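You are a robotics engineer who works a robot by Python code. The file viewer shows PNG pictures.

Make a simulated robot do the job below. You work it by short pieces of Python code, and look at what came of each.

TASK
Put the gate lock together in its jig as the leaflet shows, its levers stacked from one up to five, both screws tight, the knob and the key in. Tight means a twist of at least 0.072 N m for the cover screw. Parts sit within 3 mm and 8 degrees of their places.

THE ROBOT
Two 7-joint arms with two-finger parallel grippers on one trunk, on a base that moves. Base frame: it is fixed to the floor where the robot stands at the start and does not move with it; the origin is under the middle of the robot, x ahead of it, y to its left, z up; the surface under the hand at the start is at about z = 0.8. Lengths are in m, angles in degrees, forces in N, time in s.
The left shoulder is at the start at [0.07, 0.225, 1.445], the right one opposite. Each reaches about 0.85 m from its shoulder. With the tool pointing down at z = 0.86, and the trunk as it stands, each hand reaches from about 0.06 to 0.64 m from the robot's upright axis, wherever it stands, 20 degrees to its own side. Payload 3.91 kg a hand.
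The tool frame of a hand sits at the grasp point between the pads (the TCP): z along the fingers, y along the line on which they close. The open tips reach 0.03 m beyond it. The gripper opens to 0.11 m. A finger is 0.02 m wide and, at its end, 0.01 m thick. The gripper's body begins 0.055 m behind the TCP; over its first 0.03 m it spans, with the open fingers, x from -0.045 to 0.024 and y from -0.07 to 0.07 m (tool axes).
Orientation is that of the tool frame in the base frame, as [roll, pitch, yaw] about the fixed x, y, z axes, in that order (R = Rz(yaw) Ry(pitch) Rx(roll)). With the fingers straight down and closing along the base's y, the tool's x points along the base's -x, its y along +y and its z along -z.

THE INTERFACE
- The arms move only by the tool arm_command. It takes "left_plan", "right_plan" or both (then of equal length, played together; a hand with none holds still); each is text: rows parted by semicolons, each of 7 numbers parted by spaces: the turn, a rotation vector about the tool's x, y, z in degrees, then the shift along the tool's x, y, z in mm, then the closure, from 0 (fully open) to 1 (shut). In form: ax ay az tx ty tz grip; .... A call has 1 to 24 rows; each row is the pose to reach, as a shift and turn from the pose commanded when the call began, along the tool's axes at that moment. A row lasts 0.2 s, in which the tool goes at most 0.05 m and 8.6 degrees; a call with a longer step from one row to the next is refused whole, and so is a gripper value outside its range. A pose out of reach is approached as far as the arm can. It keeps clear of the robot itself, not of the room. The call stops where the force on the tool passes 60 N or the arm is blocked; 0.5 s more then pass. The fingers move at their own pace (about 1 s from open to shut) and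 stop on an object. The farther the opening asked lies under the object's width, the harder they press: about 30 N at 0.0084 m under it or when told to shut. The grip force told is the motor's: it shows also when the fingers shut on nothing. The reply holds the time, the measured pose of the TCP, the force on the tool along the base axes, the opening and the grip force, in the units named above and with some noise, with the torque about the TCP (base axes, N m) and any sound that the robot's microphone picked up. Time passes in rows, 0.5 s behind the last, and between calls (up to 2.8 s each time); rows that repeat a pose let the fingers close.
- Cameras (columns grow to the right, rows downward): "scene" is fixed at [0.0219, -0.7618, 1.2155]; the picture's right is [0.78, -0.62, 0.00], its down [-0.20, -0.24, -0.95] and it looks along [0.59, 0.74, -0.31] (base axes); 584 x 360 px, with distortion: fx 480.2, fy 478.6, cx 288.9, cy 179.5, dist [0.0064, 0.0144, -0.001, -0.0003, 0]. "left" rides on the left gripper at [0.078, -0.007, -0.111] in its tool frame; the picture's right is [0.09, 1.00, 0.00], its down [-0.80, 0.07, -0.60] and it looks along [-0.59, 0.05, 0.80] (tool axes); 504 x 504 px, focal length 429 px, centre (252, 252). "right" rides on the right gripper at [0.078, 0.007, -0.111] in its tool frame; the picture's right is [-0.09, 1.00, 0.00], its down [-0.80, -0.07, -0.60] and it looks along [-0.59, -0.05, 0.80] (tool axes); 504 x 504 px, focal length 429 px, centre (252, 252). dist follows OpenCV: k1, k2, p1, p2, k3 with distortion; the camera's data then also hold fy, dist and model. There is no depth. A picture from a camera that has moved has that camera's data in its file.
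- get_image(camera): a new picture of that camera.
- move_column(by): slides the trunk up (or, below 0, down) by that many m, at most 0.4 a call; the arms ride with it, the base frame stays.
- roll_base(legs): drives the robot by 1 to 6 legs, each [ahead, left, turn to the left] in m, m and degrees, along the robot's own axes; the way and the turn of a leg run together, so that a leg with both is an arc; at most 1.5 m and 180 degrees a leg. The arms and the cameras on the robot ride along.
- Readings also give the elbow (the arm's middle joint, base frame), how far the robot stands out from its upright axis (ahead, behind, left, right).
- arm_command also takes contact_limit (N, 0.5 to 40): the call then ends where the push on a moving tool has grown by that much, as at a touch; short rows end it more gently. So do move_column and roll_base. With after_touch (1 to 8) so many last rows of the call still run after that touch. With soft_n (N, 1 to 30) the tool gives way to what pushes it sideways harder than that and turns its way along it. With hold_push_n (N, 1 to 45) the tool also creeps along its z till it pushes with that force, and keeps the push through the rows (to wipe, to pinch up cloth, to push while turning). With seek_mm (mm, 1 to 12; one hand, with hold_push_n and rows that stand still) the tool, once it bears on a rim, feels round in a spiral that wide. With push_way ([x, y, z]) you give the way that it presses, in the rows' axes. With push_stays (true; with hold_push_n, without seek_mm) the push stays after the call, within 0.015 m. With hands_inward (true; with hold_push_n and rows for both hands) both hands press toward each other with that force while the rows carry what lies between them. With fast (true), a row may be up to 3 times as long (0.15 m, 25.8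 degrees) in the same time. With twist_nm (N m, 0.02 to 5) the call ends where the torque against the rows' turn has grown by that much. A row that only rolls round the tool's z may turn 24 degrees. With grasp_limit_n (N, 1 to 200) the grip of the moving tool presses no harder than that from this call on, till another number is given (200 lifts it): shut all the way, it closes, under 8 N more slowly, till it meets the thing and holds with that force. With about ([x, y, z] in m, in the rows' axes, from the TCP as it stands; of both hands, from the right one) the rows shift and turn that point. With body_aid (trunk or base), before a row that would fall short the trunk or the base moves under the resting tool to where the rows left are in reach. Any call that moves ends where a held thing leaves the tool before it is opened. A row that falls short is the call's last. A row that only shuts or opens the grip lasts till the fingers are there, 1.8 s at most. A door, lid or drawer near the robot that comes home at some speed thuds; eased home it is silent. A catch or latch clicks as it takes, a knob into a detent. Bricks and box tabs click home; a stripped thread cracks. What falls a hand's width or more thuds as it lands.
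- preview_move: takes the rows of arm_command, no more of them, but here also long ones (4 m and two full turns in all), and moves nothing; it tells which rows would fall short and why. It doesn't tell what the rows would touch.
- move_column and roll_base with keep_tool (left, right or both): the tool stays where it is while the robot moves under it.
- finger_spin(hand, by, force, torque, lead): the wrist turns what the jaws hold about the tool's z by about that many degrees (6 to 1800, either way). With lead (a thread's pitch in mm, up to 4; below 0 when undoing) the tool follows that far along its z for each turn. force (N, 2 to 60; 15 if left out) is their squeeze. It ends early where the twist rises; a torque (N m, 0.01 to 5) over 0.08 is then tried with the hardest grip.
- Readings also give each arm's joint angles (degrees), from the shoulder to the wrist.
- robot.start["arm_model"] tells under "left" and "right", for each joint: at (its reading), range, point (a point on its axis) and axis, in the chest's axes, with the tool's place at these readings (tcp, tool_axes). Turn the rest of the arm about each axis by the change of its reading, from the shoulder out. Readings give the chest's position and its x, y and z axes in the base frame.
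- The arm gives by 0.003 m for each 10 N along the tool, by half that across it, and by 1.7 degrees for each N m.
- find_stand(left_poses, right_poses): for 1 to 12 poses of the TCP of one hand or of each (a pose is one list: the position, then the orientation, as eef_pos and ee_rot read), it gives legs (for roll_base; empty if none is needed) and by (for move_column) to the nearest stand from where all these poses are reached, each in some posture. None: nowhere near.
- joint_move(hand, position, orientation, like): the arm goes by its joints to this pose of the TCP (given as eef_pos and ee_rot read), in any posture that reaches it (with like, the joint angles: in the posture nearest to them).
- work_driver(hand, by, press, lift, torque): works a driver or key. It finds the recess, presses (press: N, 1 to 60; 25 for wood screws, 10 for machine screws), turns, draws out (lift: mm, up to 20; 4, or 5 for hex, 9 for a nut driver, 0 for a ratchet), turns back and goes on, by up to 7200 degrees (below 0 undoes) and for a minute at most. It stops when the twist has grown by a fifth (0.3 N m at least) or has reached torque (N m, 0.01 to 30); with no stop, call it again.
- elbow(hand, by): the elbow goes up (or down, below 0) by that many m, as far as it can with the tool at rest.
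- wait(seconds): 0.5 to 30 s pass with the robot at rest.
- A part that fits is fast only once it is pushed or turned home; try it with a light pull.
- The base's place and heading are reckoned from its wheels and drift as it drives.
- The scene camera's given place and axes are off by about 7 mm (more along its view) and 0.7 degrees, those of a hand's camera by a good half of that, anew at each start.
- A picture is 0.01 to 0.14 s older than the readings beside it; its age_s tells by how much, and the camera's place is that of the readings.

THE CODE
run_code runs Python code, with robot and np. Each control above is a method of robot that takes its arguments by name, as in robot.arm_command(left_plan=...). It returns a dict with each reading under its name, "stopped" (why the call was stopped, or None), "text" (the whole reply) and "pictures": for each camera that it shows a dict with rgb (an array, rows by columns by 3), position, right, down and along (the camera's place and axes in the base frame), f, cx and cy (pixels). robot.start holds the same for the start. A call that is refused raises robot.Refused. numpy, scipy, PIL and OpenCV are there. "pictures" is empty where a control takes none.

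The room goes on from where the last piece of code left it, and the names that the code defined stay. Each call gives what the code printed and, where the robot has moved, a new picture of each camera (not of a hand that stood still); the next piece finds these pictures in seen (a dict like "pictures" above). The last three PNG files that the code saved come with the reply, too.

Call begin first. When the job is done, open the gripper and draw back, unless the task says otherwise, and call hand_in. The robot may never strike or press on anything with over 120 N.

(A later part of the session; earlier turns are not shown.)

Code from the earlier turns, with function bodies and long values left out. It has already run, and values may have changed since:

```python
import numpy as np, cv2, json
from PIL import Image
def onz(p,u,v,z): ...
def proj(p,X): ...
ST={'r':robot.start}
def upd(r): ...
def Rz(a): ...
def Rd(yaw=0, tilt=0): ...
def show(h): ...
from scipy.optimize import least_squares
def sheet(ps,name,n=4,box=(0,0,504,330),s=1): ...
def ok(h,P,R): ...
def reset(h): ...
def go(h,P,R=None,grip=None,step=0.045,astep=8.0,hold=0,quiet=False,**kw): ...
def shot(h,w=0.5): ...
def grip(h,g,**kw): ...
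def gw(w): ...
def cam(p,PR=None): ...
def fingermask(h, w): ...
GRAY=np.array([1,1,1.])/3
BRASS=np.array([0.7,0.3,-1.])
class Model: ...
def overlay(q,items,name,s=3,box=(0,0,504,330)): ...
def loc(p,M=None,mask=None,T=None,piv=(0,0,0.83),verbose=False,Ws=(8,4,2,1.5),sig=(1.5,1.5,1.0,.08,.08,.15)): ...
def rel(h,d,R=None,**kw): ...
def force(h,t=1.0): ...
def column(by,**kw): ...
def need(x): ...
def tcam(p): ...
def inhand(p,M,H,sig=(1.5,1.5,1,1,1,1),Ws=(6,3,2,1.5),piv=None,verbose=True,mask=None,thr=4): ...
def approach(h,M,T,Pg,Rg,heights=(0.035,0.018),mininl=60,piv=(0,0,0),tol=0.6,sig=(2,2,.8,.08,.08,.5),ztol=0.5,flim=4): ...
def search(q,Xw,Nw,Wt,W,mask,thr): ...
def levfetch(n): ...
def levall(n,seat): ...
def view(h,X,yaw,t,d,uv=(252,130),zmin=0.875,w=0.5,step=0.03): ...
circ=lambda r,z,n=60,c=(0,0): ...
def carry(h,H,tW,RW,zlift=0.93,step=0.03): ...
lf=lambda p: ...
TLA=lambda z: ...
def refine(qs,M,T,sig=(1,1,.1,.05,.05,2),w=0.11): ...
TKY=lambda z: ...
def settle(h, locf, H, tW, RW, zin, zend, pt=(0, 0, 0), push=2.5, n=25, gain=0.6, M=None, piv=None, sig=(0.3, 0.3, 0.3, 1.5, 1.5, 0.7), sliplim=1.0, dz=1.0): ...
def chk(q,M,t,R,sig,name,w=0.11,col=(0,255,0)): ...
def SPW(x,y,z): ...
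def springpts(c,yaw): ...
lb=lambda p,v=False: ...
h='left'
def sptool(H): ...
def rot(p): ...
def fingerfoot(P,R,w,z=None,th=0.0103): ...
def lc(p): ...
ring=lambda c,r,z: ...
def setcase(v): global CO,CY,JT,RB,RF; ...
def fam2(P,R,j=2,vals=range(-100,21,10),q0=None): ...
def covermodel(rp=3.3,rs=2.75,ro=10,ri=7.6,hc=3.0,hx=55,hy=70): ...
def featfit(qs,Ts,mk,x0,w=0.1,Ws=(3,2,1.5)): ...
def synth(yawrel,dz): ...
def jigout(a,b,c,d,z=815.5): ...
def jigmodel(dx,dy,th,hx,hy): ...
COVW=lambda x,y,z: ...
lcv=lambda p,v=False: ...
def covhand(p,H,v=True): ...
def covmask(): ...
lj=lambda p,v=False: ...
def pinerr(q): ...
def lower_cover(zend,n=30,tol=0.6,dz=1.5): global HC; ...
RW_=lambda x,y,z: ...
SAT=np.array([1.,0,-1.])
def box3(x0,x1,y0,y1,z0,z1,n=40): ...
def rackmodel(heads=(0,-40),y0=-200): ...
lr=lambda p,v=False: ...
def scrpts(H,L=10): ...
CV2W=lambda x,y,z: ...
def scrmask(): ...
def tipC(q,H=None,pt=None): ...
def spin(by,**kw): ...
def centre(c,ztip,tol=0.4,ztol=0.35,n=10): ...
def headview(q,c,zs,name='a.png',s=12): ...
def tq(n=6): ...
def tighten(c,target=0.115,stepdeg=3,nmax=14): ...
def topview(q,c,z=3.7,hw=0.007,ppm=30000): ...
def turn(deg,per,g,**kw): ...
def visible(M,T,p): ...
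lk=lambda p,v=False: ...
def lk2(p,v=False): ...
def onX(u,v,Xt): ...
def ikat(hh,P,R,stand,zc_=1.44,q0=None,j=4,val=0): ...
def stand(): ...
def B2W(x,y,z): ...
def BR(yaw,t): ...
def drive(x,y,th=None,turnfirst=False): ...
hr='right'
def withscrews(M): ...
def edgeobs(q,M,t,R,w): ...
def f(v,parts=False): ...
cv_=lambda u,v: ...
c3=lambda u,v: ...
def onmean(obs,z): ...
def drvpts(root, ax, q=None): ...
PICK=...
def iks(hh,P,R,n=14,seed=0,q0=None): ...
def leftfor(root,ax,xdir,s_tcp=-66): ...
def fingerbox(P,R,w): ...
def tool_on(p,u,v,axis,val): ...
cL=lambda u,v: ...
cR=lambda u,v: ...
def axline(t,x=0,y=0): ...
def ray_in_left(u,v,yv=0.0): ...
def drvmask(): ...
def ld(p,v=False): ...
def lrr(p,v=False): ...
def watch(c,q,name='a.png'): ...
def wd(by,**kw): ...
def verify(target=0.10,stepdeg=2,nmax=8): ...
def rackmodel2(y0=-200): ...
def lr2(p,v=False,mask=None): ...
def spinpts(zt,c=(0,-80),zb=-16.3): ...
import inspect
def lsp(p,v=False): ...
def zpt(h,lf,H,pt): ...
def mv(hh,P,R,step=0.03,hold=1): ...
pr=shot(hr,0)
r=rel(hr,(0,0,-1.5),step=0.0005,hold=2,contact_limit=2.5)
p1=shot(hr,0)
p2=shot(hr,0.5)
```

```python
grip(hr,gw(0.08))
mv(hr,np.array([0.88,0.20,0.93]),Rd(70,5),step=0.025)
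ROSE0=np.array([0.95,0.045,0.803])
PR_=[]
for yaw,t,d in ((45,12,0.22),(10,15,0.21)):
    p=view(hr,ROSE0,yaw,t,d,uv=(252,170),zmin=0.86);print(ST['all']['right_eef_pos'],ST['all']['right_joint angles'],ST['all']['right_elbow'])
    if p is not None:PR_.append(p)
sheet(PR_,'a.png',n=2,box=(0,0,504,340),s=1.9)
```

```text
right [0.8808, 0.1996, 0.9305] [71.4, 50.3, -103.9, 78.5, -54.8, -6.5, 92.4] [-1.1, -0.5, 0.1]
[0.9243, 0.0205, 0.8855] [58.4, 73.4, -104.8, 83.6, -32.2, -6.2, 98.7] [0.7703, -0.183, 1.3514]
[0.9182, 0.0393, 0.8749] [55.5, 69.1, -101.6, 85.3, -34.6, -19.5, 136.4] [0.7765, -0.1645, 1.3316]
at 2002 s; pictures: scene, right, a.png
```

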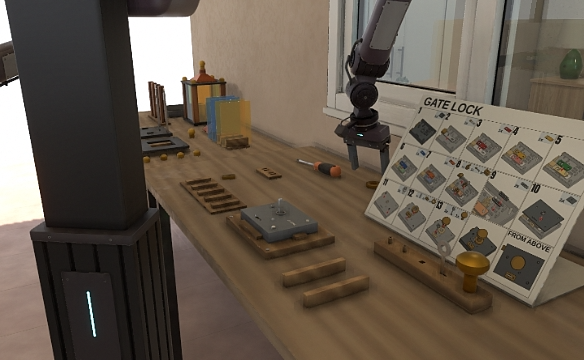

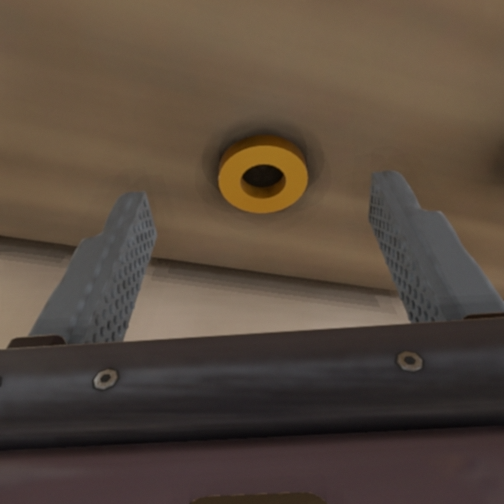

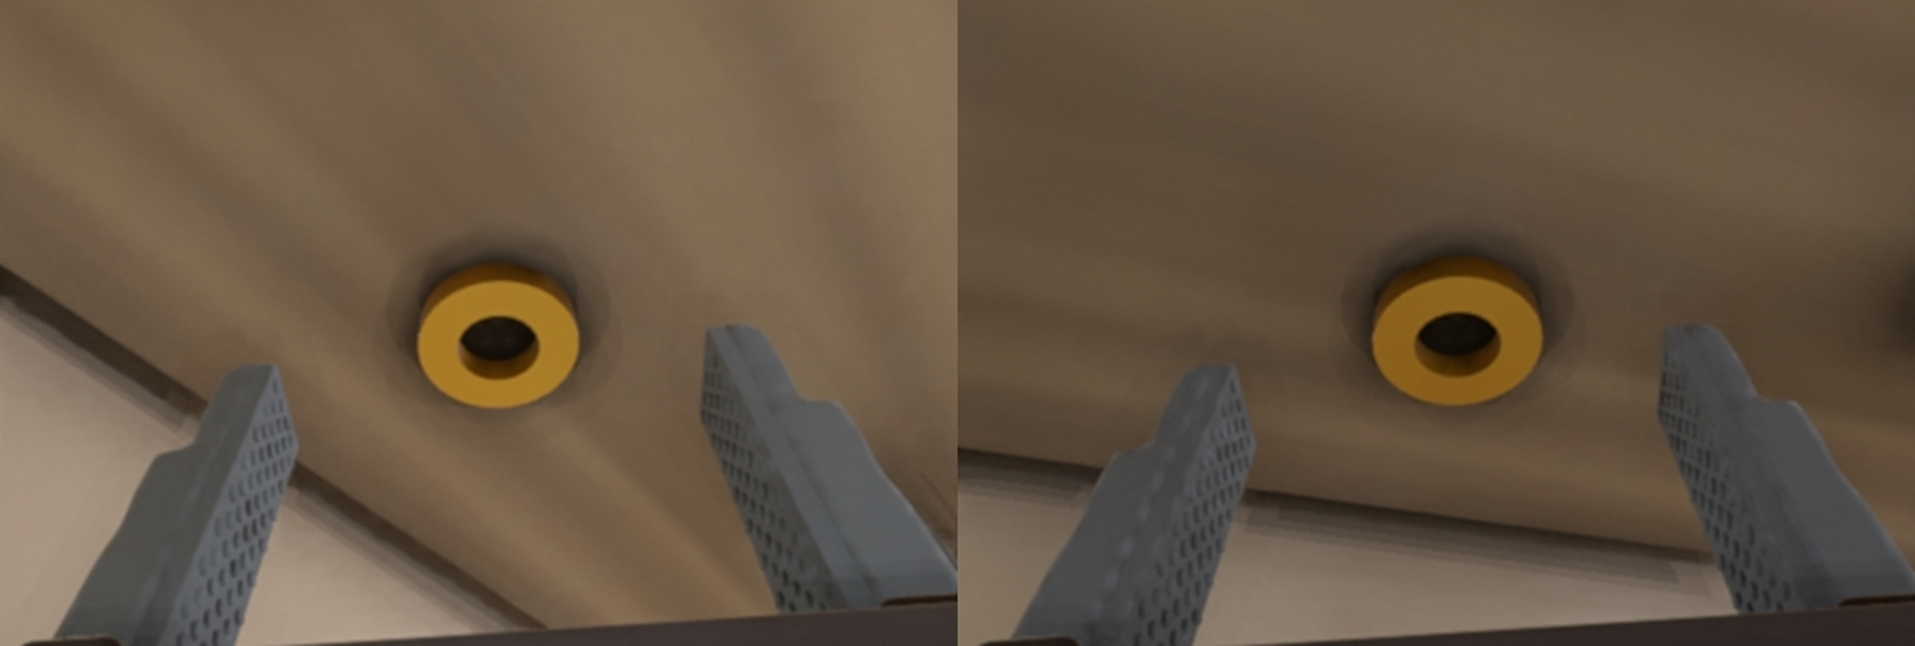

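```python
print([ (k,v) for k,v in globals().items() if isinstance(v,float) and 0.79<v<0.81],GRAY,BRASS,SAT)
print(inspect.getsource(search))
def rosemodel(ro,ri,th,c=None):
    m=Model();m.circ((0,0,0),ro,1,np.array([.6,.6,-.6]),'o');m.circ((0,0,0),ri,-1,np.array([.6,.6,-.6]),'i');return m.done()
def edgefit(PS,mk,x0,sc_,Ws=(8,4,2,1.5),mask=None,thr=3):
    # joint fit of shape parameters over several views; mk(x,q)->(world pts, normals, weights)
    x=np.array(x0,float)
    for W_ in Ws:
        D=[]
        for q in PS:
            X,N,Wt=mk(x,q);search.T=np.cross(N,[0,0,1.]);pt_,nn,good=search(q,X,N,Wt,W_,mask,thr);search.T=None;D.append((pt_,nn,good))
        f=lambda x:np.concatenate([((proj(q,mk(x,q)[0][g])-pt_[g])*nn[g]).sum(1) for q,(pt_,nn,g) in zip(PS,D)]+[(x-x0)/sc_*0.3])
        s=least_squares(f,x,loss='soft_l1',f_scale=max(0.3,W_/6),x_scale=sc_);x=s.x
    print(np.round(x,4),'n',len(s.fun),'rms',np.median(np.abs(s.fun))*1.48);return x
def mkrose(x,q):
    m=rosemodel(20,10,8);k=m.tag=='o';X=m.X.copy();X[k]*=x[3]/20;X[~k]*=x[4]/10;return X+x[:3],m.N,m.W
QS=[cam(p) for p in PR_]
c0=np.mean([onz(q,u,v,0.808) for q,(u,v) in zip(QS,((262.5,181),(263,179)))],0);print(c0)
xr=edgefit(QS,mkrose,np.r_[c0,21,10.7],np.array([.005,.005,.003,2,2]))
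ims=[]
for q in QS:
    u,v=proj(q,xr[:3]).astype(int);ims.append(overlay(q,[(mkrose(xr,q)[0],(0,255,0)),(xr[:3]+circ(xr[3],-8),(255,0,0)),(xr[:3]+circ(xr[4],-8),(255,0,0))],None,8,(u-60,v-60,u+60,v+60)))
Image.fromarray(np.hstack(ims)).save('a.png')
```

```text
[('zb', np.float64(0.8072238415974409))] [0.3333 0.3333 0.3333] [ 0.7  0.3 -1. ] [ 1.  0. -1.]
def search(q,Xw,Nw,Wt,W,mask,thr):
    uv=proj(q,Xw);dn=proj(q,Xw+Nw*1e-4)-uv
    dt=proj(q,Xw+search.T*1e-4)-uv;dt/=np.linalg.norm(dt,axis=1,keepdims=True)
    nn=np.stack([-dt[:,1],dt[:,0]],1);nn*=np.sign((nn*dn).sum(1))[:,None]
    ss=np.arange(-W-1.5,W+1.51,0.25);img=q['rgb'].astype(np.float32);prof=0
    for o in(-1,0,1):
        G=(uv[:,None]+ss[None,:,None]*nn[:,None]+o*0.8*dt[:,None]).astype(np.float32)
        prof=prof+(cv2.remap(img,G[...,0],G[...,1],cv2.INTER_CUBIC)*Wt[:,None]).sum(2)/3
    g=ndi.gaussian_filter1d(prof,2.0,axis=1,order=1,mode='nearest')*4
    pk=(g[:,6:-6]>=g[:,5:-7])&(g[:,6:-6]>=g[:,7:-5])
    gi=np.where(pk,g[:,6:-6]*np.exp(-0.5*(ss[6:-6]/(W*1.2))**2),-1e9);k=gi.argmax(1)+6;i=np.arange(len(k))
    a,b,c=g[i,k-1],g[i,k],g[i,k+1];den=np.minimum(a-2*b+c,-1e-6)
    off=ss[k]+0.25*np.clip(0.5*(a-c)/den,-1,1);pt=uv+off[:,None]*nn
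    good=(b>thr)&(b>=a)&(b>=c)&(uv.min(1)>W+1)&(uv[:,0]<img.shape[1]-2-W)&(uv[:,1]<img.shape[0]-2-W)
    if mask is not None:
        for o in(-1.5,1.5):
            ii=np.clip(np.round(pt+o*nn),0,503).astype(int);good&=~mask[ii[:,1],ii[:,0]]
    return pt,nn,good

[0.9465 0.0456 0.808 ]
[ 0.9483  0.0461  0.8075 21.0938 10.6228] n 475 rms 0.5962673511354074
at 2002 s; pictures: a.png
```

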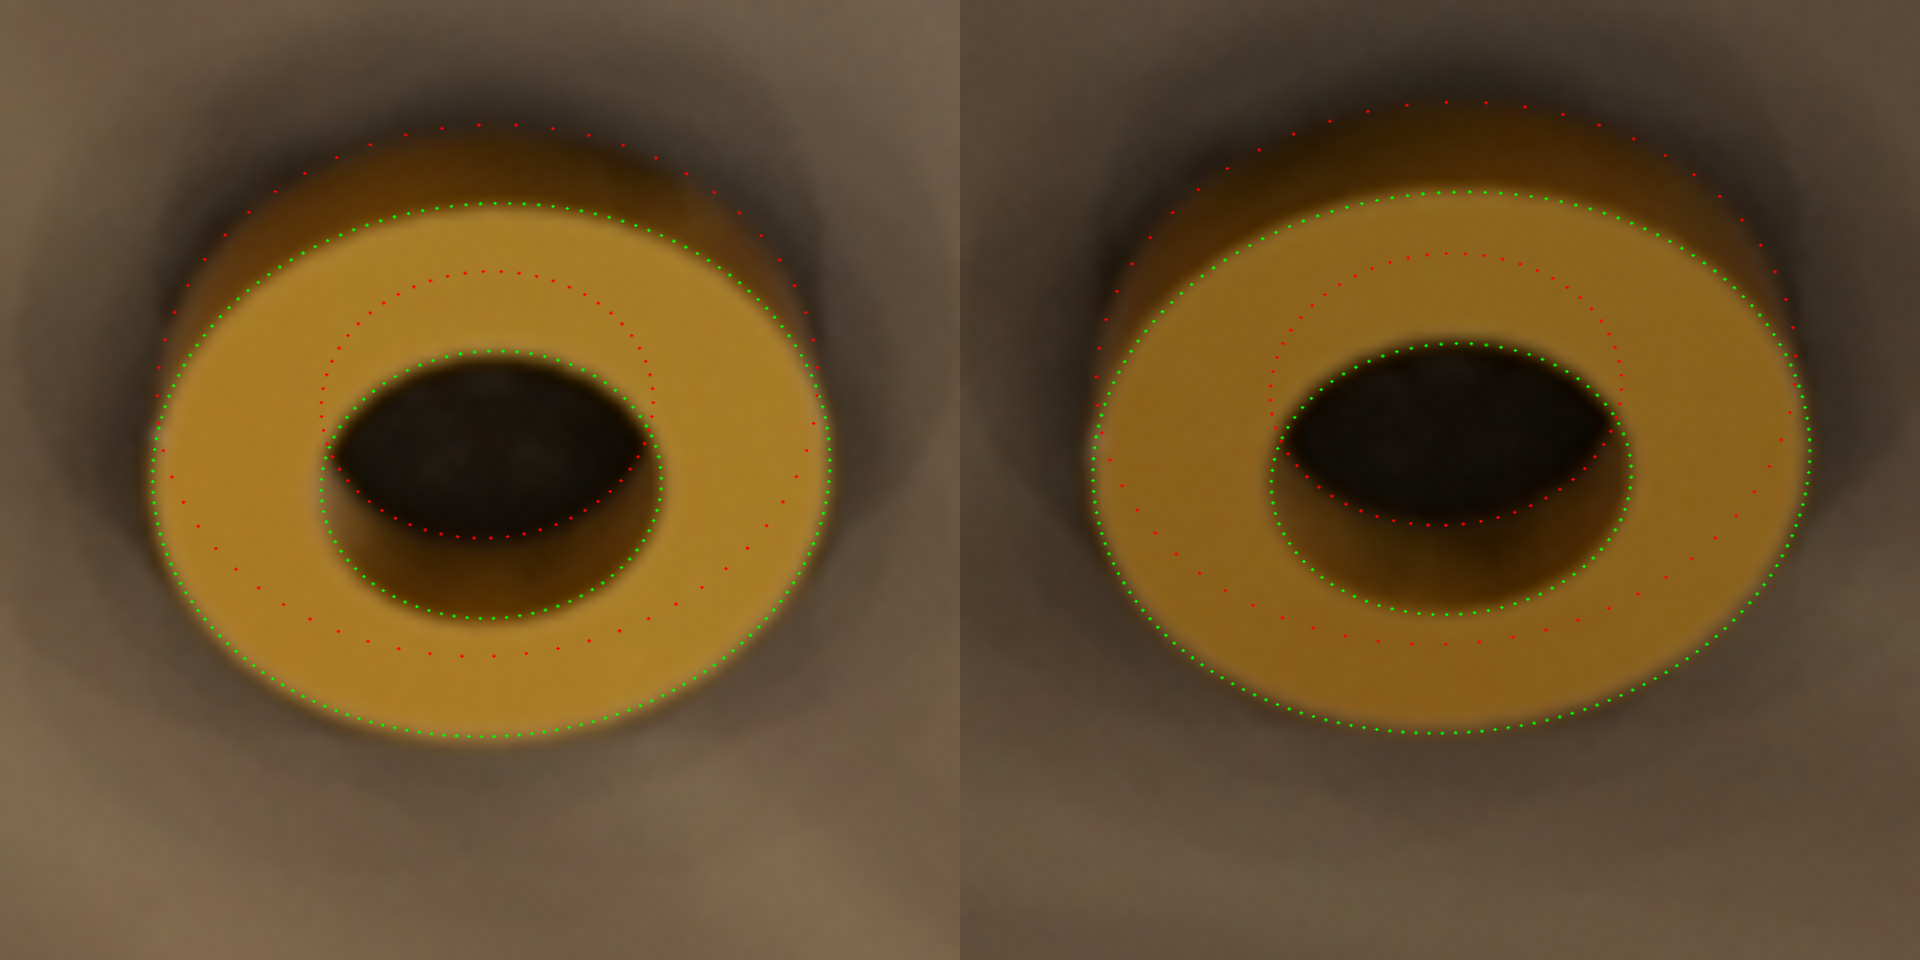

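```python
for uv in ((30,240),(252,268),(380,289)):
    X=onz(QS[1],*uv,0.7995);print(X,Rz(10.3)@X)
print(Rz(10.3)@xr[:3])
ROSE=rosemodel(21.05,10.65,8);TRO=(xr[:3].copy(),Rz(2))
Rg=Rd(2,0);Pg=xr[:3]+[0,0,-0.006+0.0303]
grip(hr,gw(0.058));need(ok(hr,Pg,Rg))
r=go(hr,Pg+[0,0,0.035],Rg,step=0.01,astep=4,hold=2,contact_limit=5);need(not r['stopped'] and not r['short']);print(ST['all']['right_joint angles'])
def lro(p,v=False): return loc(p,ROSE,T=TRO,piv=(0,0,0),sig=(2,2,.8,.08,.08,.01),verbose=v)
p=shot(hr,0.5);q=lro(p,True);print((Pg-q['P'])*1000)
```

```text
[ 1.0075 -0.08    0.7995] [1.0056 0.1015 0.7995]
[1.0273 0.048  0.7995] [1.0021 0.2309 0.7995]
[1.0464 0.137  0.7995] [1.0051 0.3219 0.7995]
[0.9248 0.2149 0.8075]
right pos [0.9501, 0.0461, 0.8656] rot [179.8, 0.2, -178.1] F [-0.5, -0.6, 0.1] T [-0.02, 0.02, 0.02] w 0.0583 gf 0.0 t 2005.1
[57.7, 57.9, -98.0, 61.9, -50.4, 0.8, 138.6]
loc 248 246 0.13 [ 0.61 -0.23  0.01  0.    0.01 -0.  ] [0.12 0.04 0.24 0.08 0.08 0.01]
[  0.6972   0.6229 -34.4538]
at 2006 s; pictures: scene, right
```

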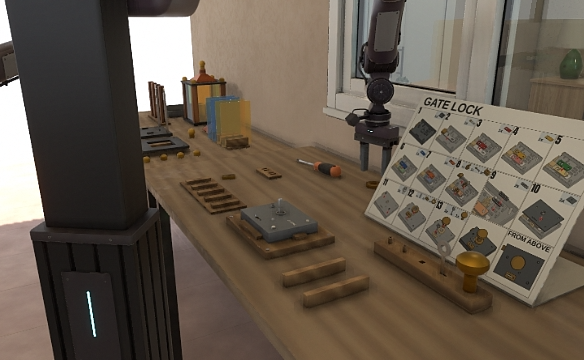

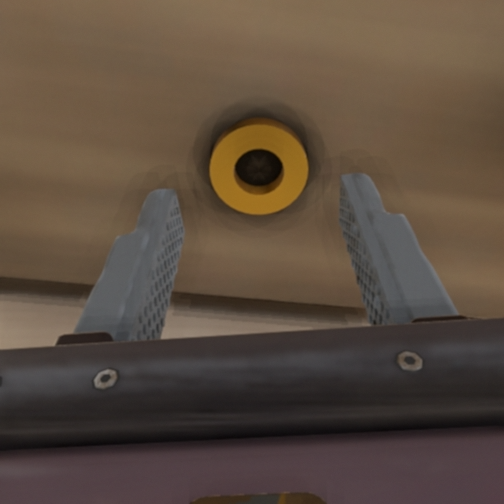

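```python
q,HRO=approach(hr,ROSE,TRO,Pg,Rg,heights=(0.016,),mininl=100,tol=0.6,sig=(2,2,.8,.08,.08,.01));show(hr)
print(HRO[0]*1000)
overlay(q,[(TRO[0]+ROSE.X@TRO[1].T,(0,255,0))],'a.png',4,(120,100,400,320));
```

```text
approach [ -0.49   0.01 -14.4 ]
  servo [ 1.06  0.42 -3.19] [0.25 0.02 0.1 ] 244 0.18
  servo [ 0.12 -0.49 -0.3 ] [ 0.24 -0.09  0.12] 245 0.2
right pos [0.949, 0.0469, 0.8321] rot [-179.7, 0.0, -178.1] F [0.1, -0.4, -0.4] T [0.01, -0.02, -0.01] w 0.0583 gf 0.0 t 2008.8
[-0.1425 -0.3954 24.5994]
at 2009 s; pictures: scene, right, a.png
```

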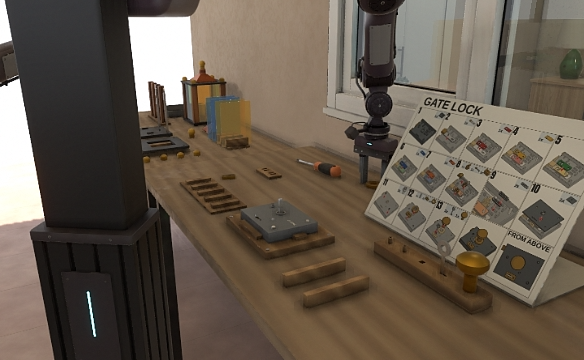

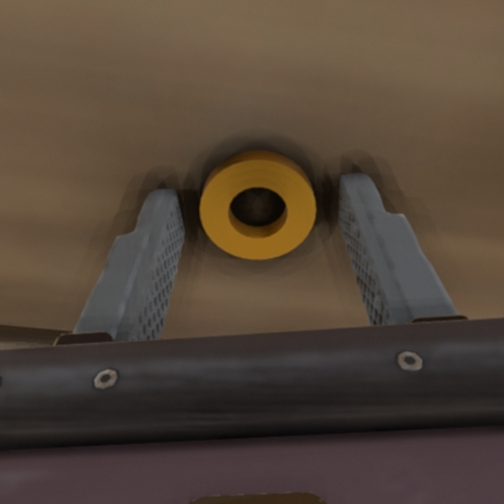

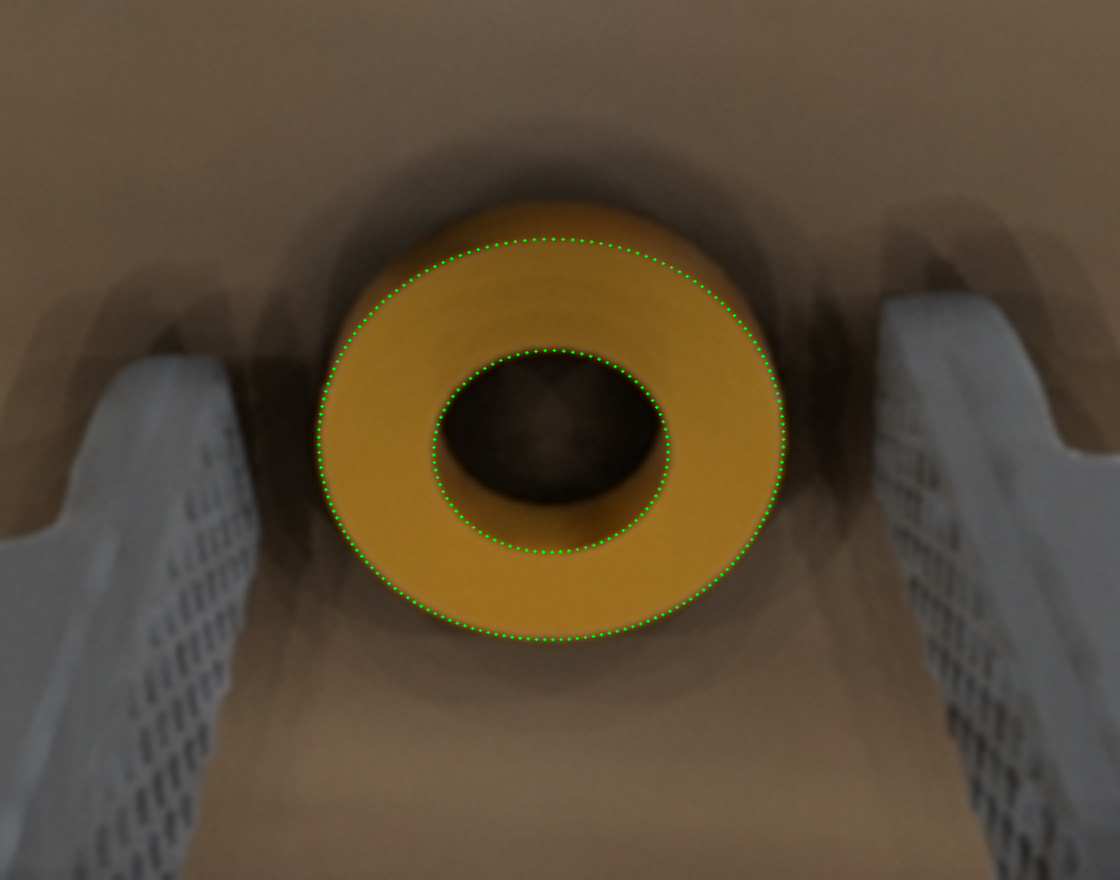

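```python
grip(hr,gw(0.047));grip(hr,1.0,grasp_limit_n=18);upd(robot.wait(seconds=0.6));show(hr)
p=shot(hr,0);HRO[0][1]=0;H1=inhand(p,ROSE,HRO,sig=(1,1,.5,1,1,.01))
rel(hr,(0,0,30),step=0.008,hold=2);p=shot(hr,0.5);show(hr);HRO=inhand(p,ROSE,H1,sig=(1,1,.5,1.5,1.5,.01))
overlay(tcam(p),[(HRO[0]+ROSE.X@HRO[1].T,(0,255,0))],'a.png',4,(120,100,400,320));
```

```text
right pos [0.9494, 0.0476, 0.8322] rot [-179.7, -0.3, -177.9] F [-0.5, 0.1, 1.1] T [0.04, 0.04, -0.01] w 0.0384 gf 18.0 t 2010.8
inhand 213 205 0.16 t [ 0.1   0.17 24.4 ] rot [   0.23   -0.24 -179.88] dv [-0.24  0.18  0.19 -0.01 -0.14 -0.  ] sd [0.18 0.04 0.31 0.33 0.35 0.01]
right pos [0.9497, 0.0458, 0.8614] rot [-179.8, -0.2, -178.1] F [-0.5, 0.2, -0.5] T [0.0, -0.03, 0.0] w 0.0384 gf 17.8 t 2012.7
inhand 164 120 0.3 t [ 0.34  0.17 24.36] rot [   0.36   -0.63 -179.88] dv [-0.24 -0.01  0.05  0.14 -0.39 -0.  ] sd [0.21 0.06 0.36 0.46 0.43 0.01]
at 2013 s; pictures: scene, right, a.png
```

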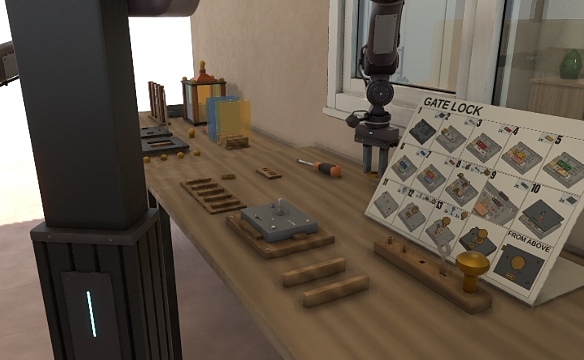

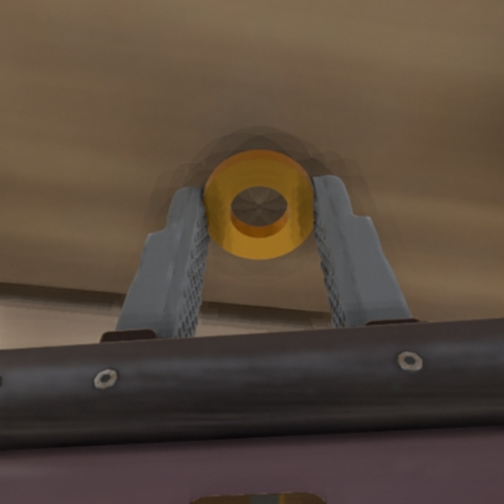

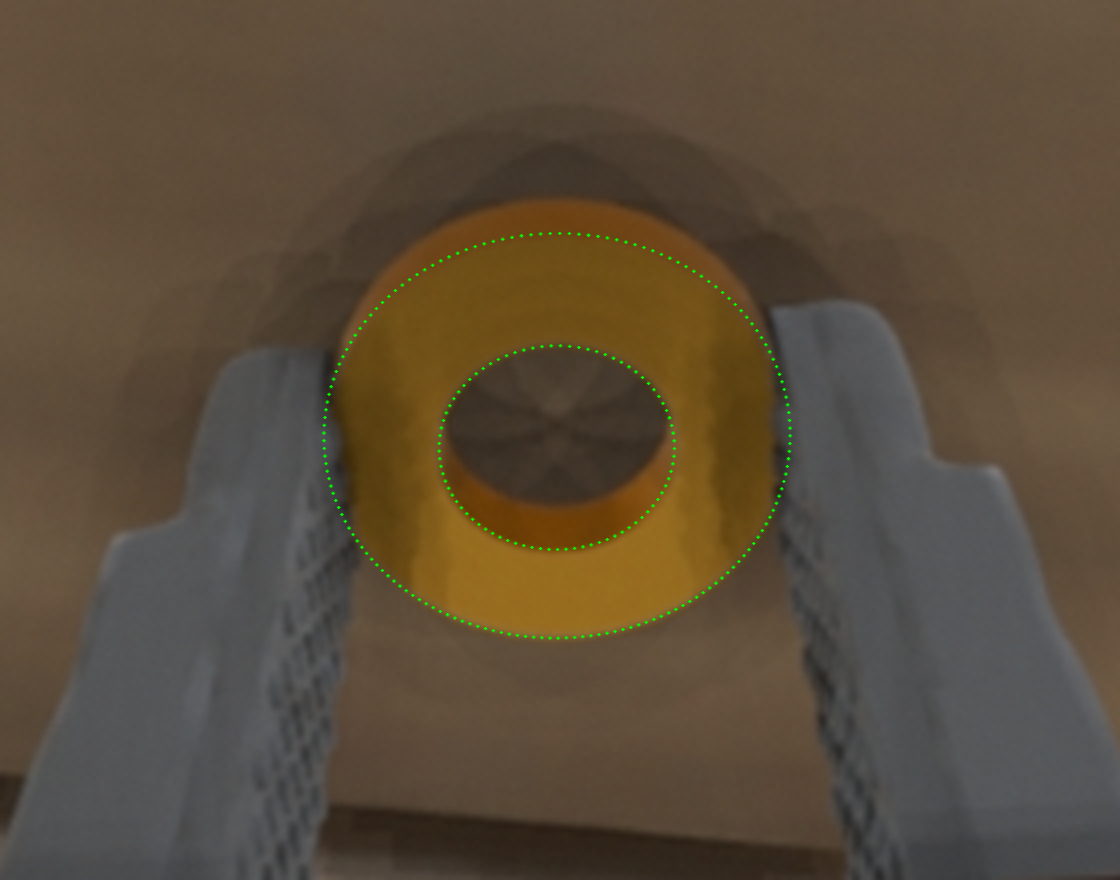

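```python
HRO=H1
mv(hr,np.array([0.91,0.08,0.93]),Rd(15,0),step=0.02)
mv(hr,B2W(0.42,-0.20,0.97),BR(10,0),step=0.025)
column(0.035)
p=shot(hr,0);inhand(p,ROSE,H1,sig=(1,1,.5,1.5,1.5,.01))
r=drive(0.175,-0.025);need(not r['stopped'])
r=drive(0.175,-0.025,0.0);need(not r['stopped'])
r=drive(0.19,0.0);need(not r['stopped']);show(hr);show(h)
p=shot(hr,0);inhand(p,ROSE,H1,sig=(1,1,.5,1.5,1.5,.01));
```

```text
right [0.907, 0.0793, 0.9294] [64.3, 64.6, -96.7, 81.2, -58.5, -6.4, 135.4] [-0.8, 0.7, -0.7]
right [0.7379, 0.2217, 0.9699] [71.5, 46.4, -99.9, 101.1, -69.2, -17.0, 132.4] [-0.3, 0.2, -1.5]
None [0.3031, 0.0692, 1.4442] [-0.938, 0.002]
inhand 127 103 0.35 t [ 0.14  0.25 24.17] rot [   0.23    0.83 -179.88] dv [-0.04  0.07  0.24 -0.    1.07  0.  ] sd [0.23 0.06 0.38 0.68 0.51 0.01]
[[-0.1518677108494534, 0.025915408569938007, 0]] None [0.1716, -0.0208, 45.2]
[[-0.0004430202849271737, -0.005372497838728546, 0], [0, 0, -45.2]] None [0.1775, -0.0249, -0.2]
[[0.01241300662548332, 0.02494348144336928, 0]] None [0.1948, -0.0036, -0.1]
right pos [0.6081, -0.1992, 1.0063] rot [-179.8, 0.0, -169.8] F [-0.2, 0.1, -1.0] T [0.01, -0.03, -0.01] w 0.0384 gf 18.1 t 2027.6
left pos [0.6213, 0.2452, 1.0623] rot [167.4, 24.0, 165.2] F [-1.0, 0.2, -1.3] T [-0.02, 0.01, 0.0] w 0.11 gf 0.1 t 2027.6
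inhand 182 124 0.4 t [ 0.09  0.17 24.37] rot [   0.08   -0.19 -179.88] dv [ 0.01 -0.01  0.04 -0.15  0.05  0.  ] sd [0.21 0.06 0.36 0.48 0.44 0.01]
at 2028 s; pictures: scene, right, left
```

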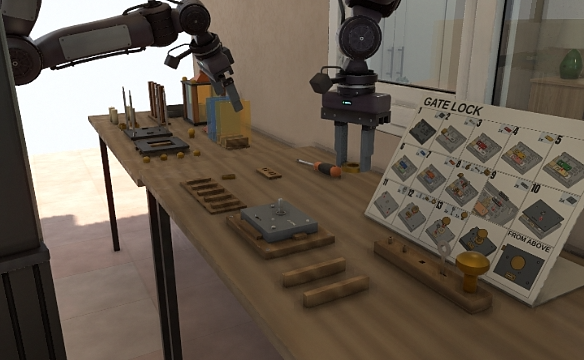

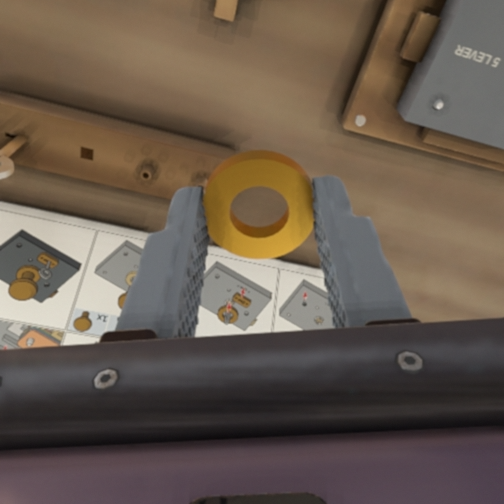

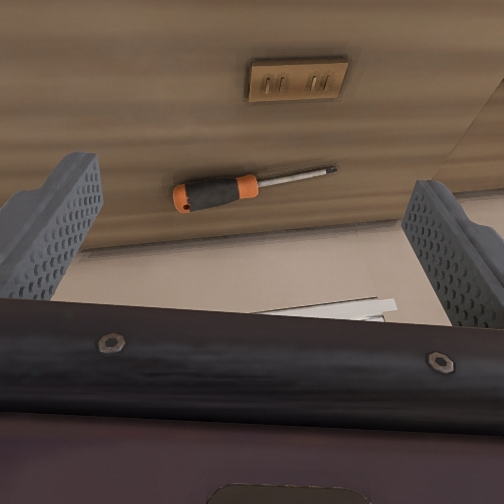

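```python
mv(hr,np.array([0.575,-0.29,0.92]),BR(10,0),step=0.025)
ES0=np.array([0.688,0.354,0.803])
PE=[]
for yaw,t,d in ((0,8,0.23),(-30,0,0.21)):
    p=view(h,ES0,yaw,t,d,uv=(252,160),zmin=0.86);print(ST['all']['left_eef_pos'],ST['all']['left_joint angles'])
    if p is not None:PE.append(p)
sheet(PE,'a.png',n=2,box=(0,0,504,340),s=1.9)
```

```text
right [0.5748, -0.2889, 0.9192] [61.7, 56.0, -104.5, 94.5, -52.5, -18.4, 114.1] [0.4, -0.5, -0.6]
[0.6599, 0.3532, 0.9021] [2.7, 2.7, 21.6, 80.9, -19.5, -76.1, -2.3]
[0.6807, 0.358, 0.8855] [12.7, 10.1, 16.2, 64.9, -31.0, -78.2, -17.6]
at 2034 s; pictures: scene, right, left, a.png
```

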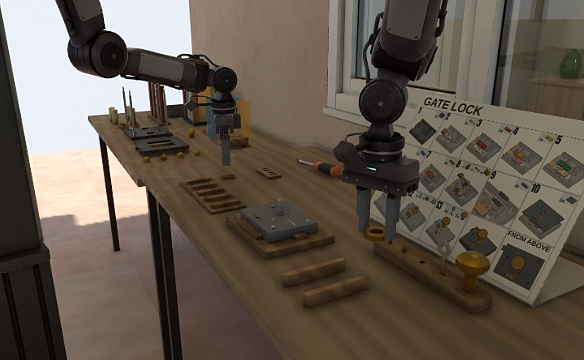

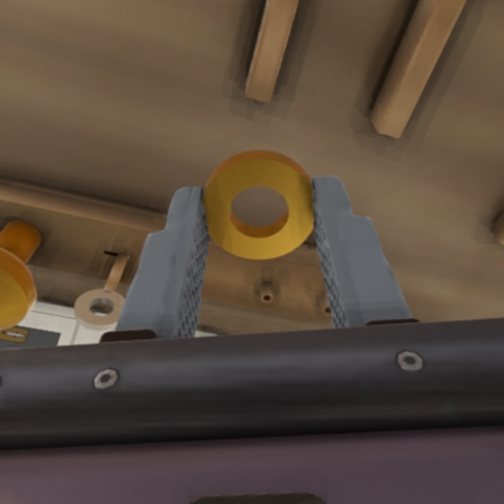

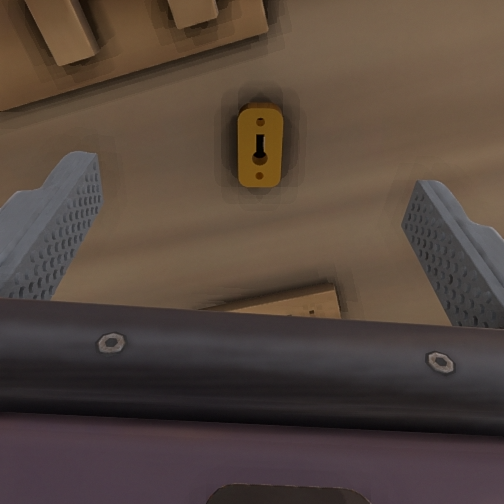

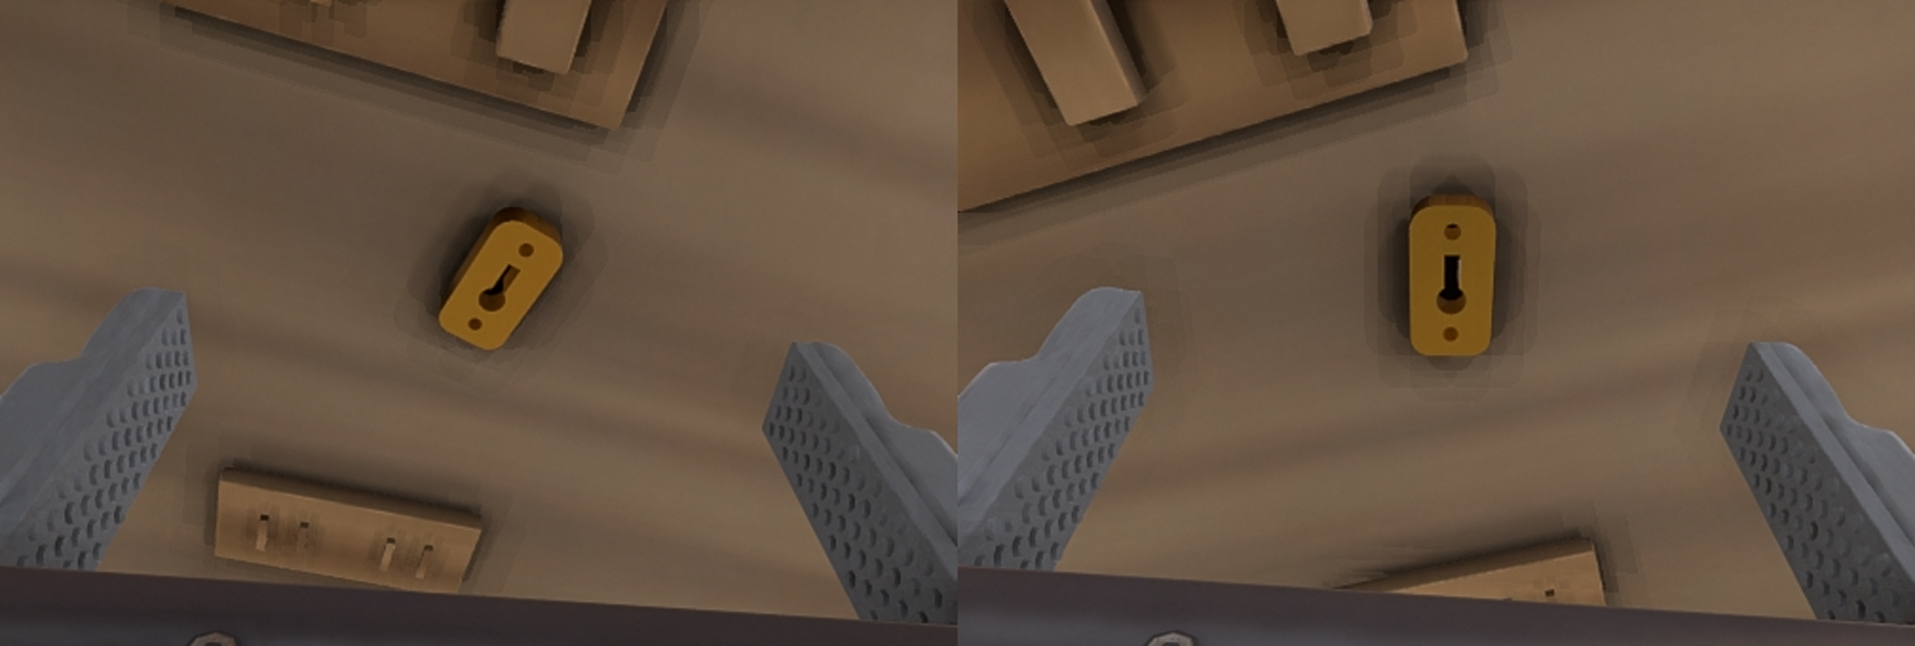

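```python
WB=np.array([.6,.6,-.6])
def escmodel(L=40,Wd=21,rc=5,yr=4.3,yp=12.9,rp=2.0,rh=3.5,sw=1.6,ys=-7.5,fix=True):
    # part frame: origin mid top, +y toward the round hole
    m=Model();a=Wd/2;b=L/2
    for s in(-1,1):
        for t in np.linspace(-1,1,28): m.add(np.array([s*a,t*(b-rc),0]),np.array([-s,0,0.]),WB,'o')
        for t in np.linspace(-1,1,10): m.add(np.array([t*(a-rc),s*b,0]),np.array([0,-s,0.]),WB,'o')
    for (sx,sy,a0) in((1,1,0),(-1,1,90),(-1,-1,180),(1,-1,270)): m.circ((sx*(a-rc),sy*(b-rc),0),rc,1,WB,'c',n=6,a0=a0+7,a1=a0+97)
    for s in(-1,1): m.circ((0,s*yp,0),rp,-1,WB,'p',n=16)
    m.circ((0,yr,0),rh,-1,WB,'k',n=22,a0=-50,a1=240)
    for s in(-1,1):
        for t in np.linspace(0,1,8): m.add(np.array([s*sw,ys+0.8+t*(yr-4.2-ys-0.8),0]),np.array([s,0,0.]),WB,'s')
    for t in(-.4,0,.4): m.add(np.array([t*sw,ys,0]),np.array([0,-1,0.]),WB,'s')
    return m.done()
def mkesc(x,q):
    m=escmodel(*x[4:]);R=Rz(x[3]);return x[:3]+m.X@R.T,m.N@R.T,m.W
QE=[cam(p) for p in PE]
c0=onz(QE[1],260,148,0.8065);a_=onz(QE[1],259.5,176,0.8065)-onz(QE[1],260.5,122,0.8065);print(c0,np.linalg.norm(a_),np.degrees(np.arctan2(a_[1],a_[0])))
xe=np.r_[c0,np.degrees(np.arctan2(a_[1],a_[0]))-90,38,21,5,4.3,12.9,2,3.5,1.6,-7.5]
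xe=edgefit(QE,mkesc,xe,np.array([.004,.004,.002,3,2,2,2,1,1,.5,.5,.5,1]),Ws=(5,3,2,1.5))
ims=[]
for q in QE:
    u,v=proj(q,xe[:3]).astype(int);X=mkesc(xe,q)[0];ims.append(overlay(q,[(X,(0,255,0)),(X[:100]-[0,0,0.007],(255,0,0))],None,9,(u-55,v-55,u+55,v+55)))
Image.fromarray(np.hstack(ims)).save('a.png')
```

```text
[0.686  0.3579 0.8065] 0.026245270768532957 -25.338988711296373
[   0.6863    0.3574    0.8078 -115.4813   37.9773   20.1064    5.714     4.0021   12.9783    1.8127    3.5108    1.6835   -7.399 ] n 359 rms 0.26614217144676744
at 2034 s; pictures: a.png
```

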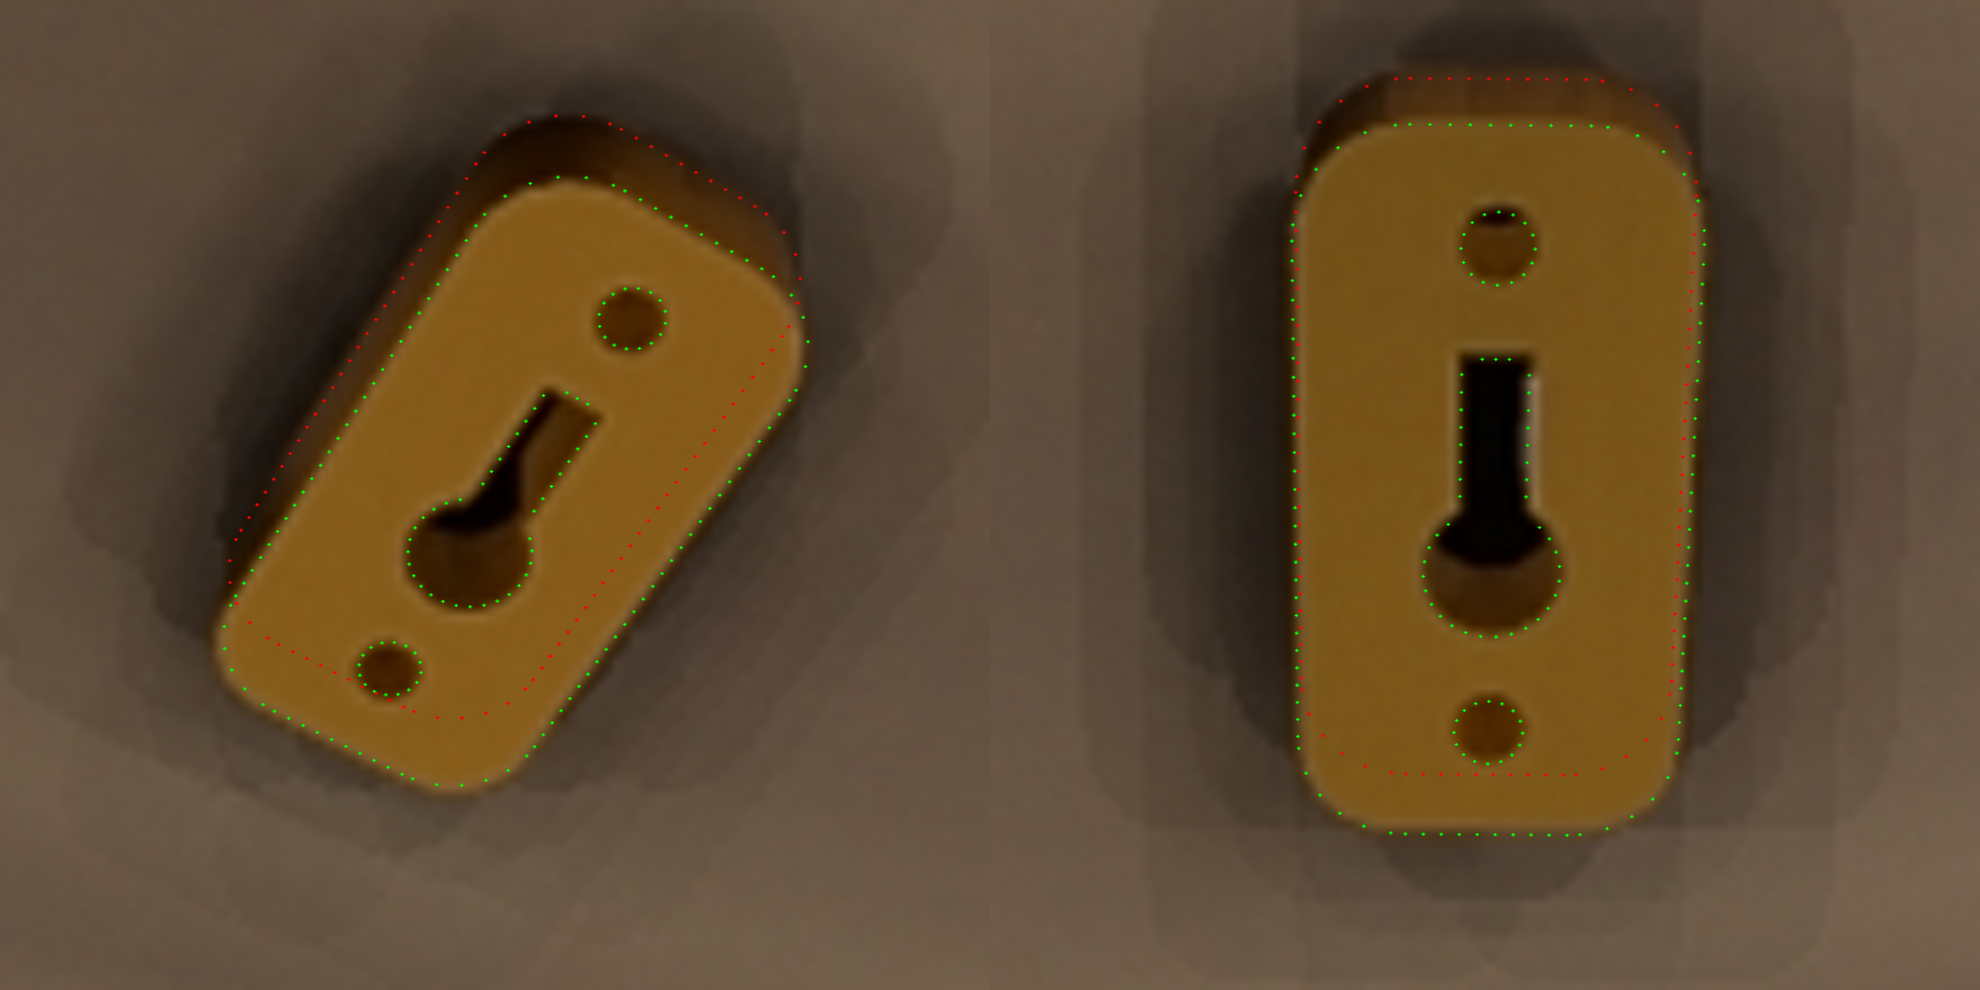

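```python
ESC=escmodel(38,20.05,5.7,4,13,1.82,3.5,1.68,-7.4);TE=(xe[:3].copy(),Rz(xe[3]))
Rg=Rd(xe[3]+90,0);Pg=xe[:3]+[0,0,-0.006+0.0303]
grip(h,gw(0.034));need(ok(h,Pg,Rg));r=go(h,Pg+[0,0,0.04],Rg,step=0.015,hold=2);need(not r['stopped'] and not r['short'])
q,HE=approach(h,ESC,TE,Pg,Rg,heights=(0.018,),mininl=80,tol=0.6);show(h);print(HE[0]*1000,ST['all']['left_joint angles'])
overlay(q,[(TE[0]+ESC.X@TE[1].T,(0,255,0))],'a.png',4,(120,80,400,300));
```

```text
left pos [0.6853, 0.3579, 0.8744] rot [179.7, -0.1, 154.4] F [0.0, 0.0, -0.1] T [-0.02, 0.0, -0.01] w 0.034 gf 0.1 t 2036.4
  approach [ -2.1   -0.01 -15.88]
  servo [ 0.04  0.18 -4.31] [ 0.21 -0.04 -0.19] 168 0.21
  servo [-0.15  1.07 -1.47] [ 0.16 -0.06 -0.15] 165 0.22
  servo [ 0.38 -0.46 -0.33] [ 0.18 -0.02 -0.16] 161 0.23
left pos [0.6851, 0.3586, 0.8329] rot [-179.8, 0.1, 154.8] F [0.0, 0.5, 0.9] T [-0.01, -0.03, -0.01] w 0.034 gf 0.0 t 2040.4
[-0.5178 -0.1774 24.6328] [17.1, 12.3, 10.2, 50.1, -23.3, -67.6, -16.9]
at 2040 s; pictures: scene, left, a.png
```

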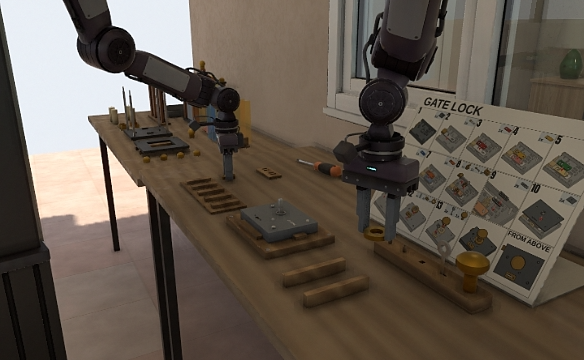

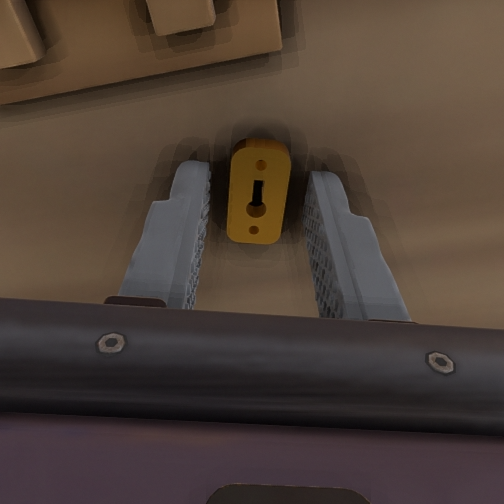

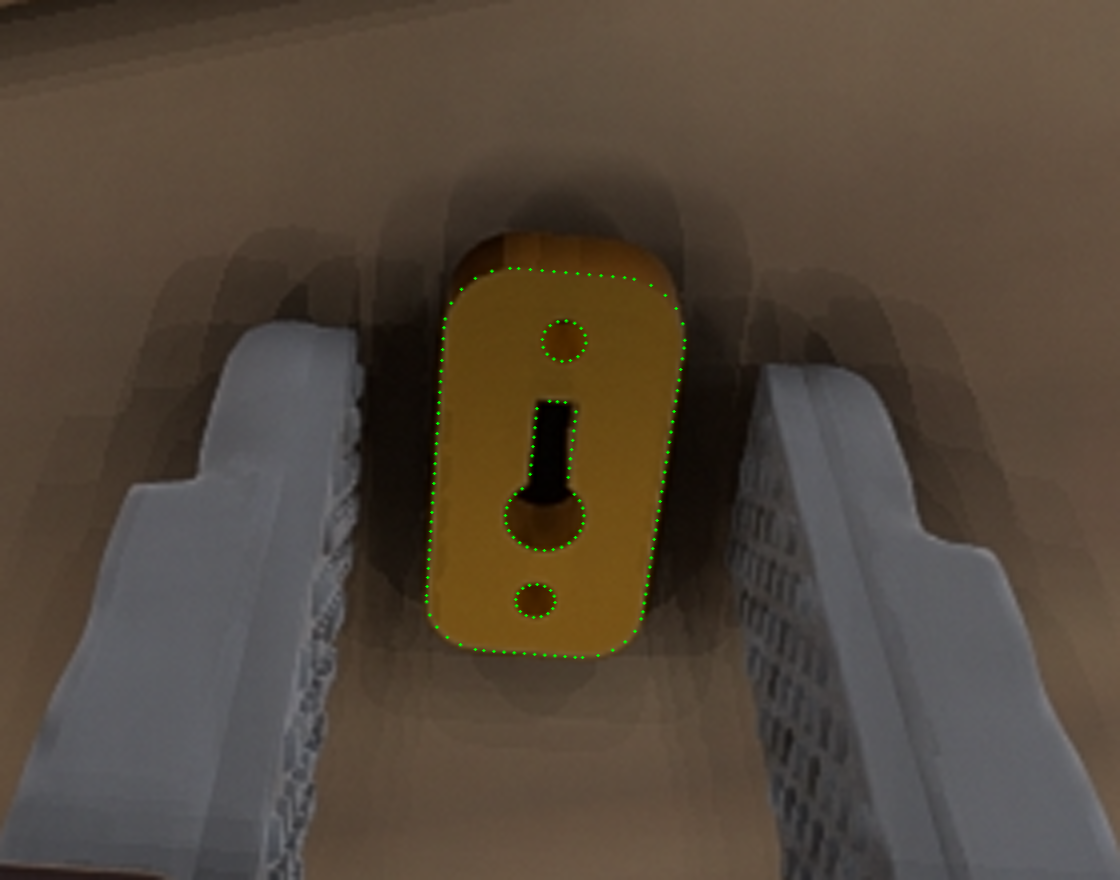

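```python
grip(h,gw(0.025));grip(h,1.0,grasp_limit_n=15);upd(robot.wait(seconds=0.6));show(h)
EM=lambda:fingermask(h,ST['all']['left_grip_width']-0.001)
p=shot(h,0);HE[0][1]=0;HE1=inhand(p,ESC,HE,sig=(1,1,.4,.5,.5,1),mask=EM())
rel(h,(0,0,30),step=0.008,hold=2);p=shot(h,0.5);show(h);HE=inhand(p,ESC,HE1,sig=(.7,.7,.4,.7,.7,1),mask=EM())
overlay(tcam(p),[(HE[0]+ESC.X@HE[1].T,(0,255,0))],'a.png',4,(120,80,400,300));
```

```text
left pos [0.6862, 0.3564, 0.8328] rot [-179.8, 0.0, 154.8] F [0.5, -0.8, 0.0] T [-0.02, -0.01, 0.02] w 0.0198 gf 14.5 t 2042.4
inhand 92 83 0.22 t [-0.1  -0.09 24.66] rot [-0.08  0.16 89.97] dv [ 0.1  -0.42 -0.03 -0.02 -0.01  0.13] sd [0.06 0.2  0.35 0.36 0.48 0.38]
left pos [0.6854, 0.3567, 0.8602] rot [-179.7, -0.1, 154.6] F [-0.2, -0.5, -0.2] T [0.01, 0.0, 0.03] w 0.0198 gf 14.8 t 2044.2
inhand 92 87 0.25 t [-0.03 -0.09 24.61] rot [-0.05  0.17 89.98] dv [ 0.   -0.07  0.05  0.02  0.02  0.01] sd [0.06 0.21 0.36 0.43 0.66 0.33]
at 2044 s; pictures: scene, left, a.png
```

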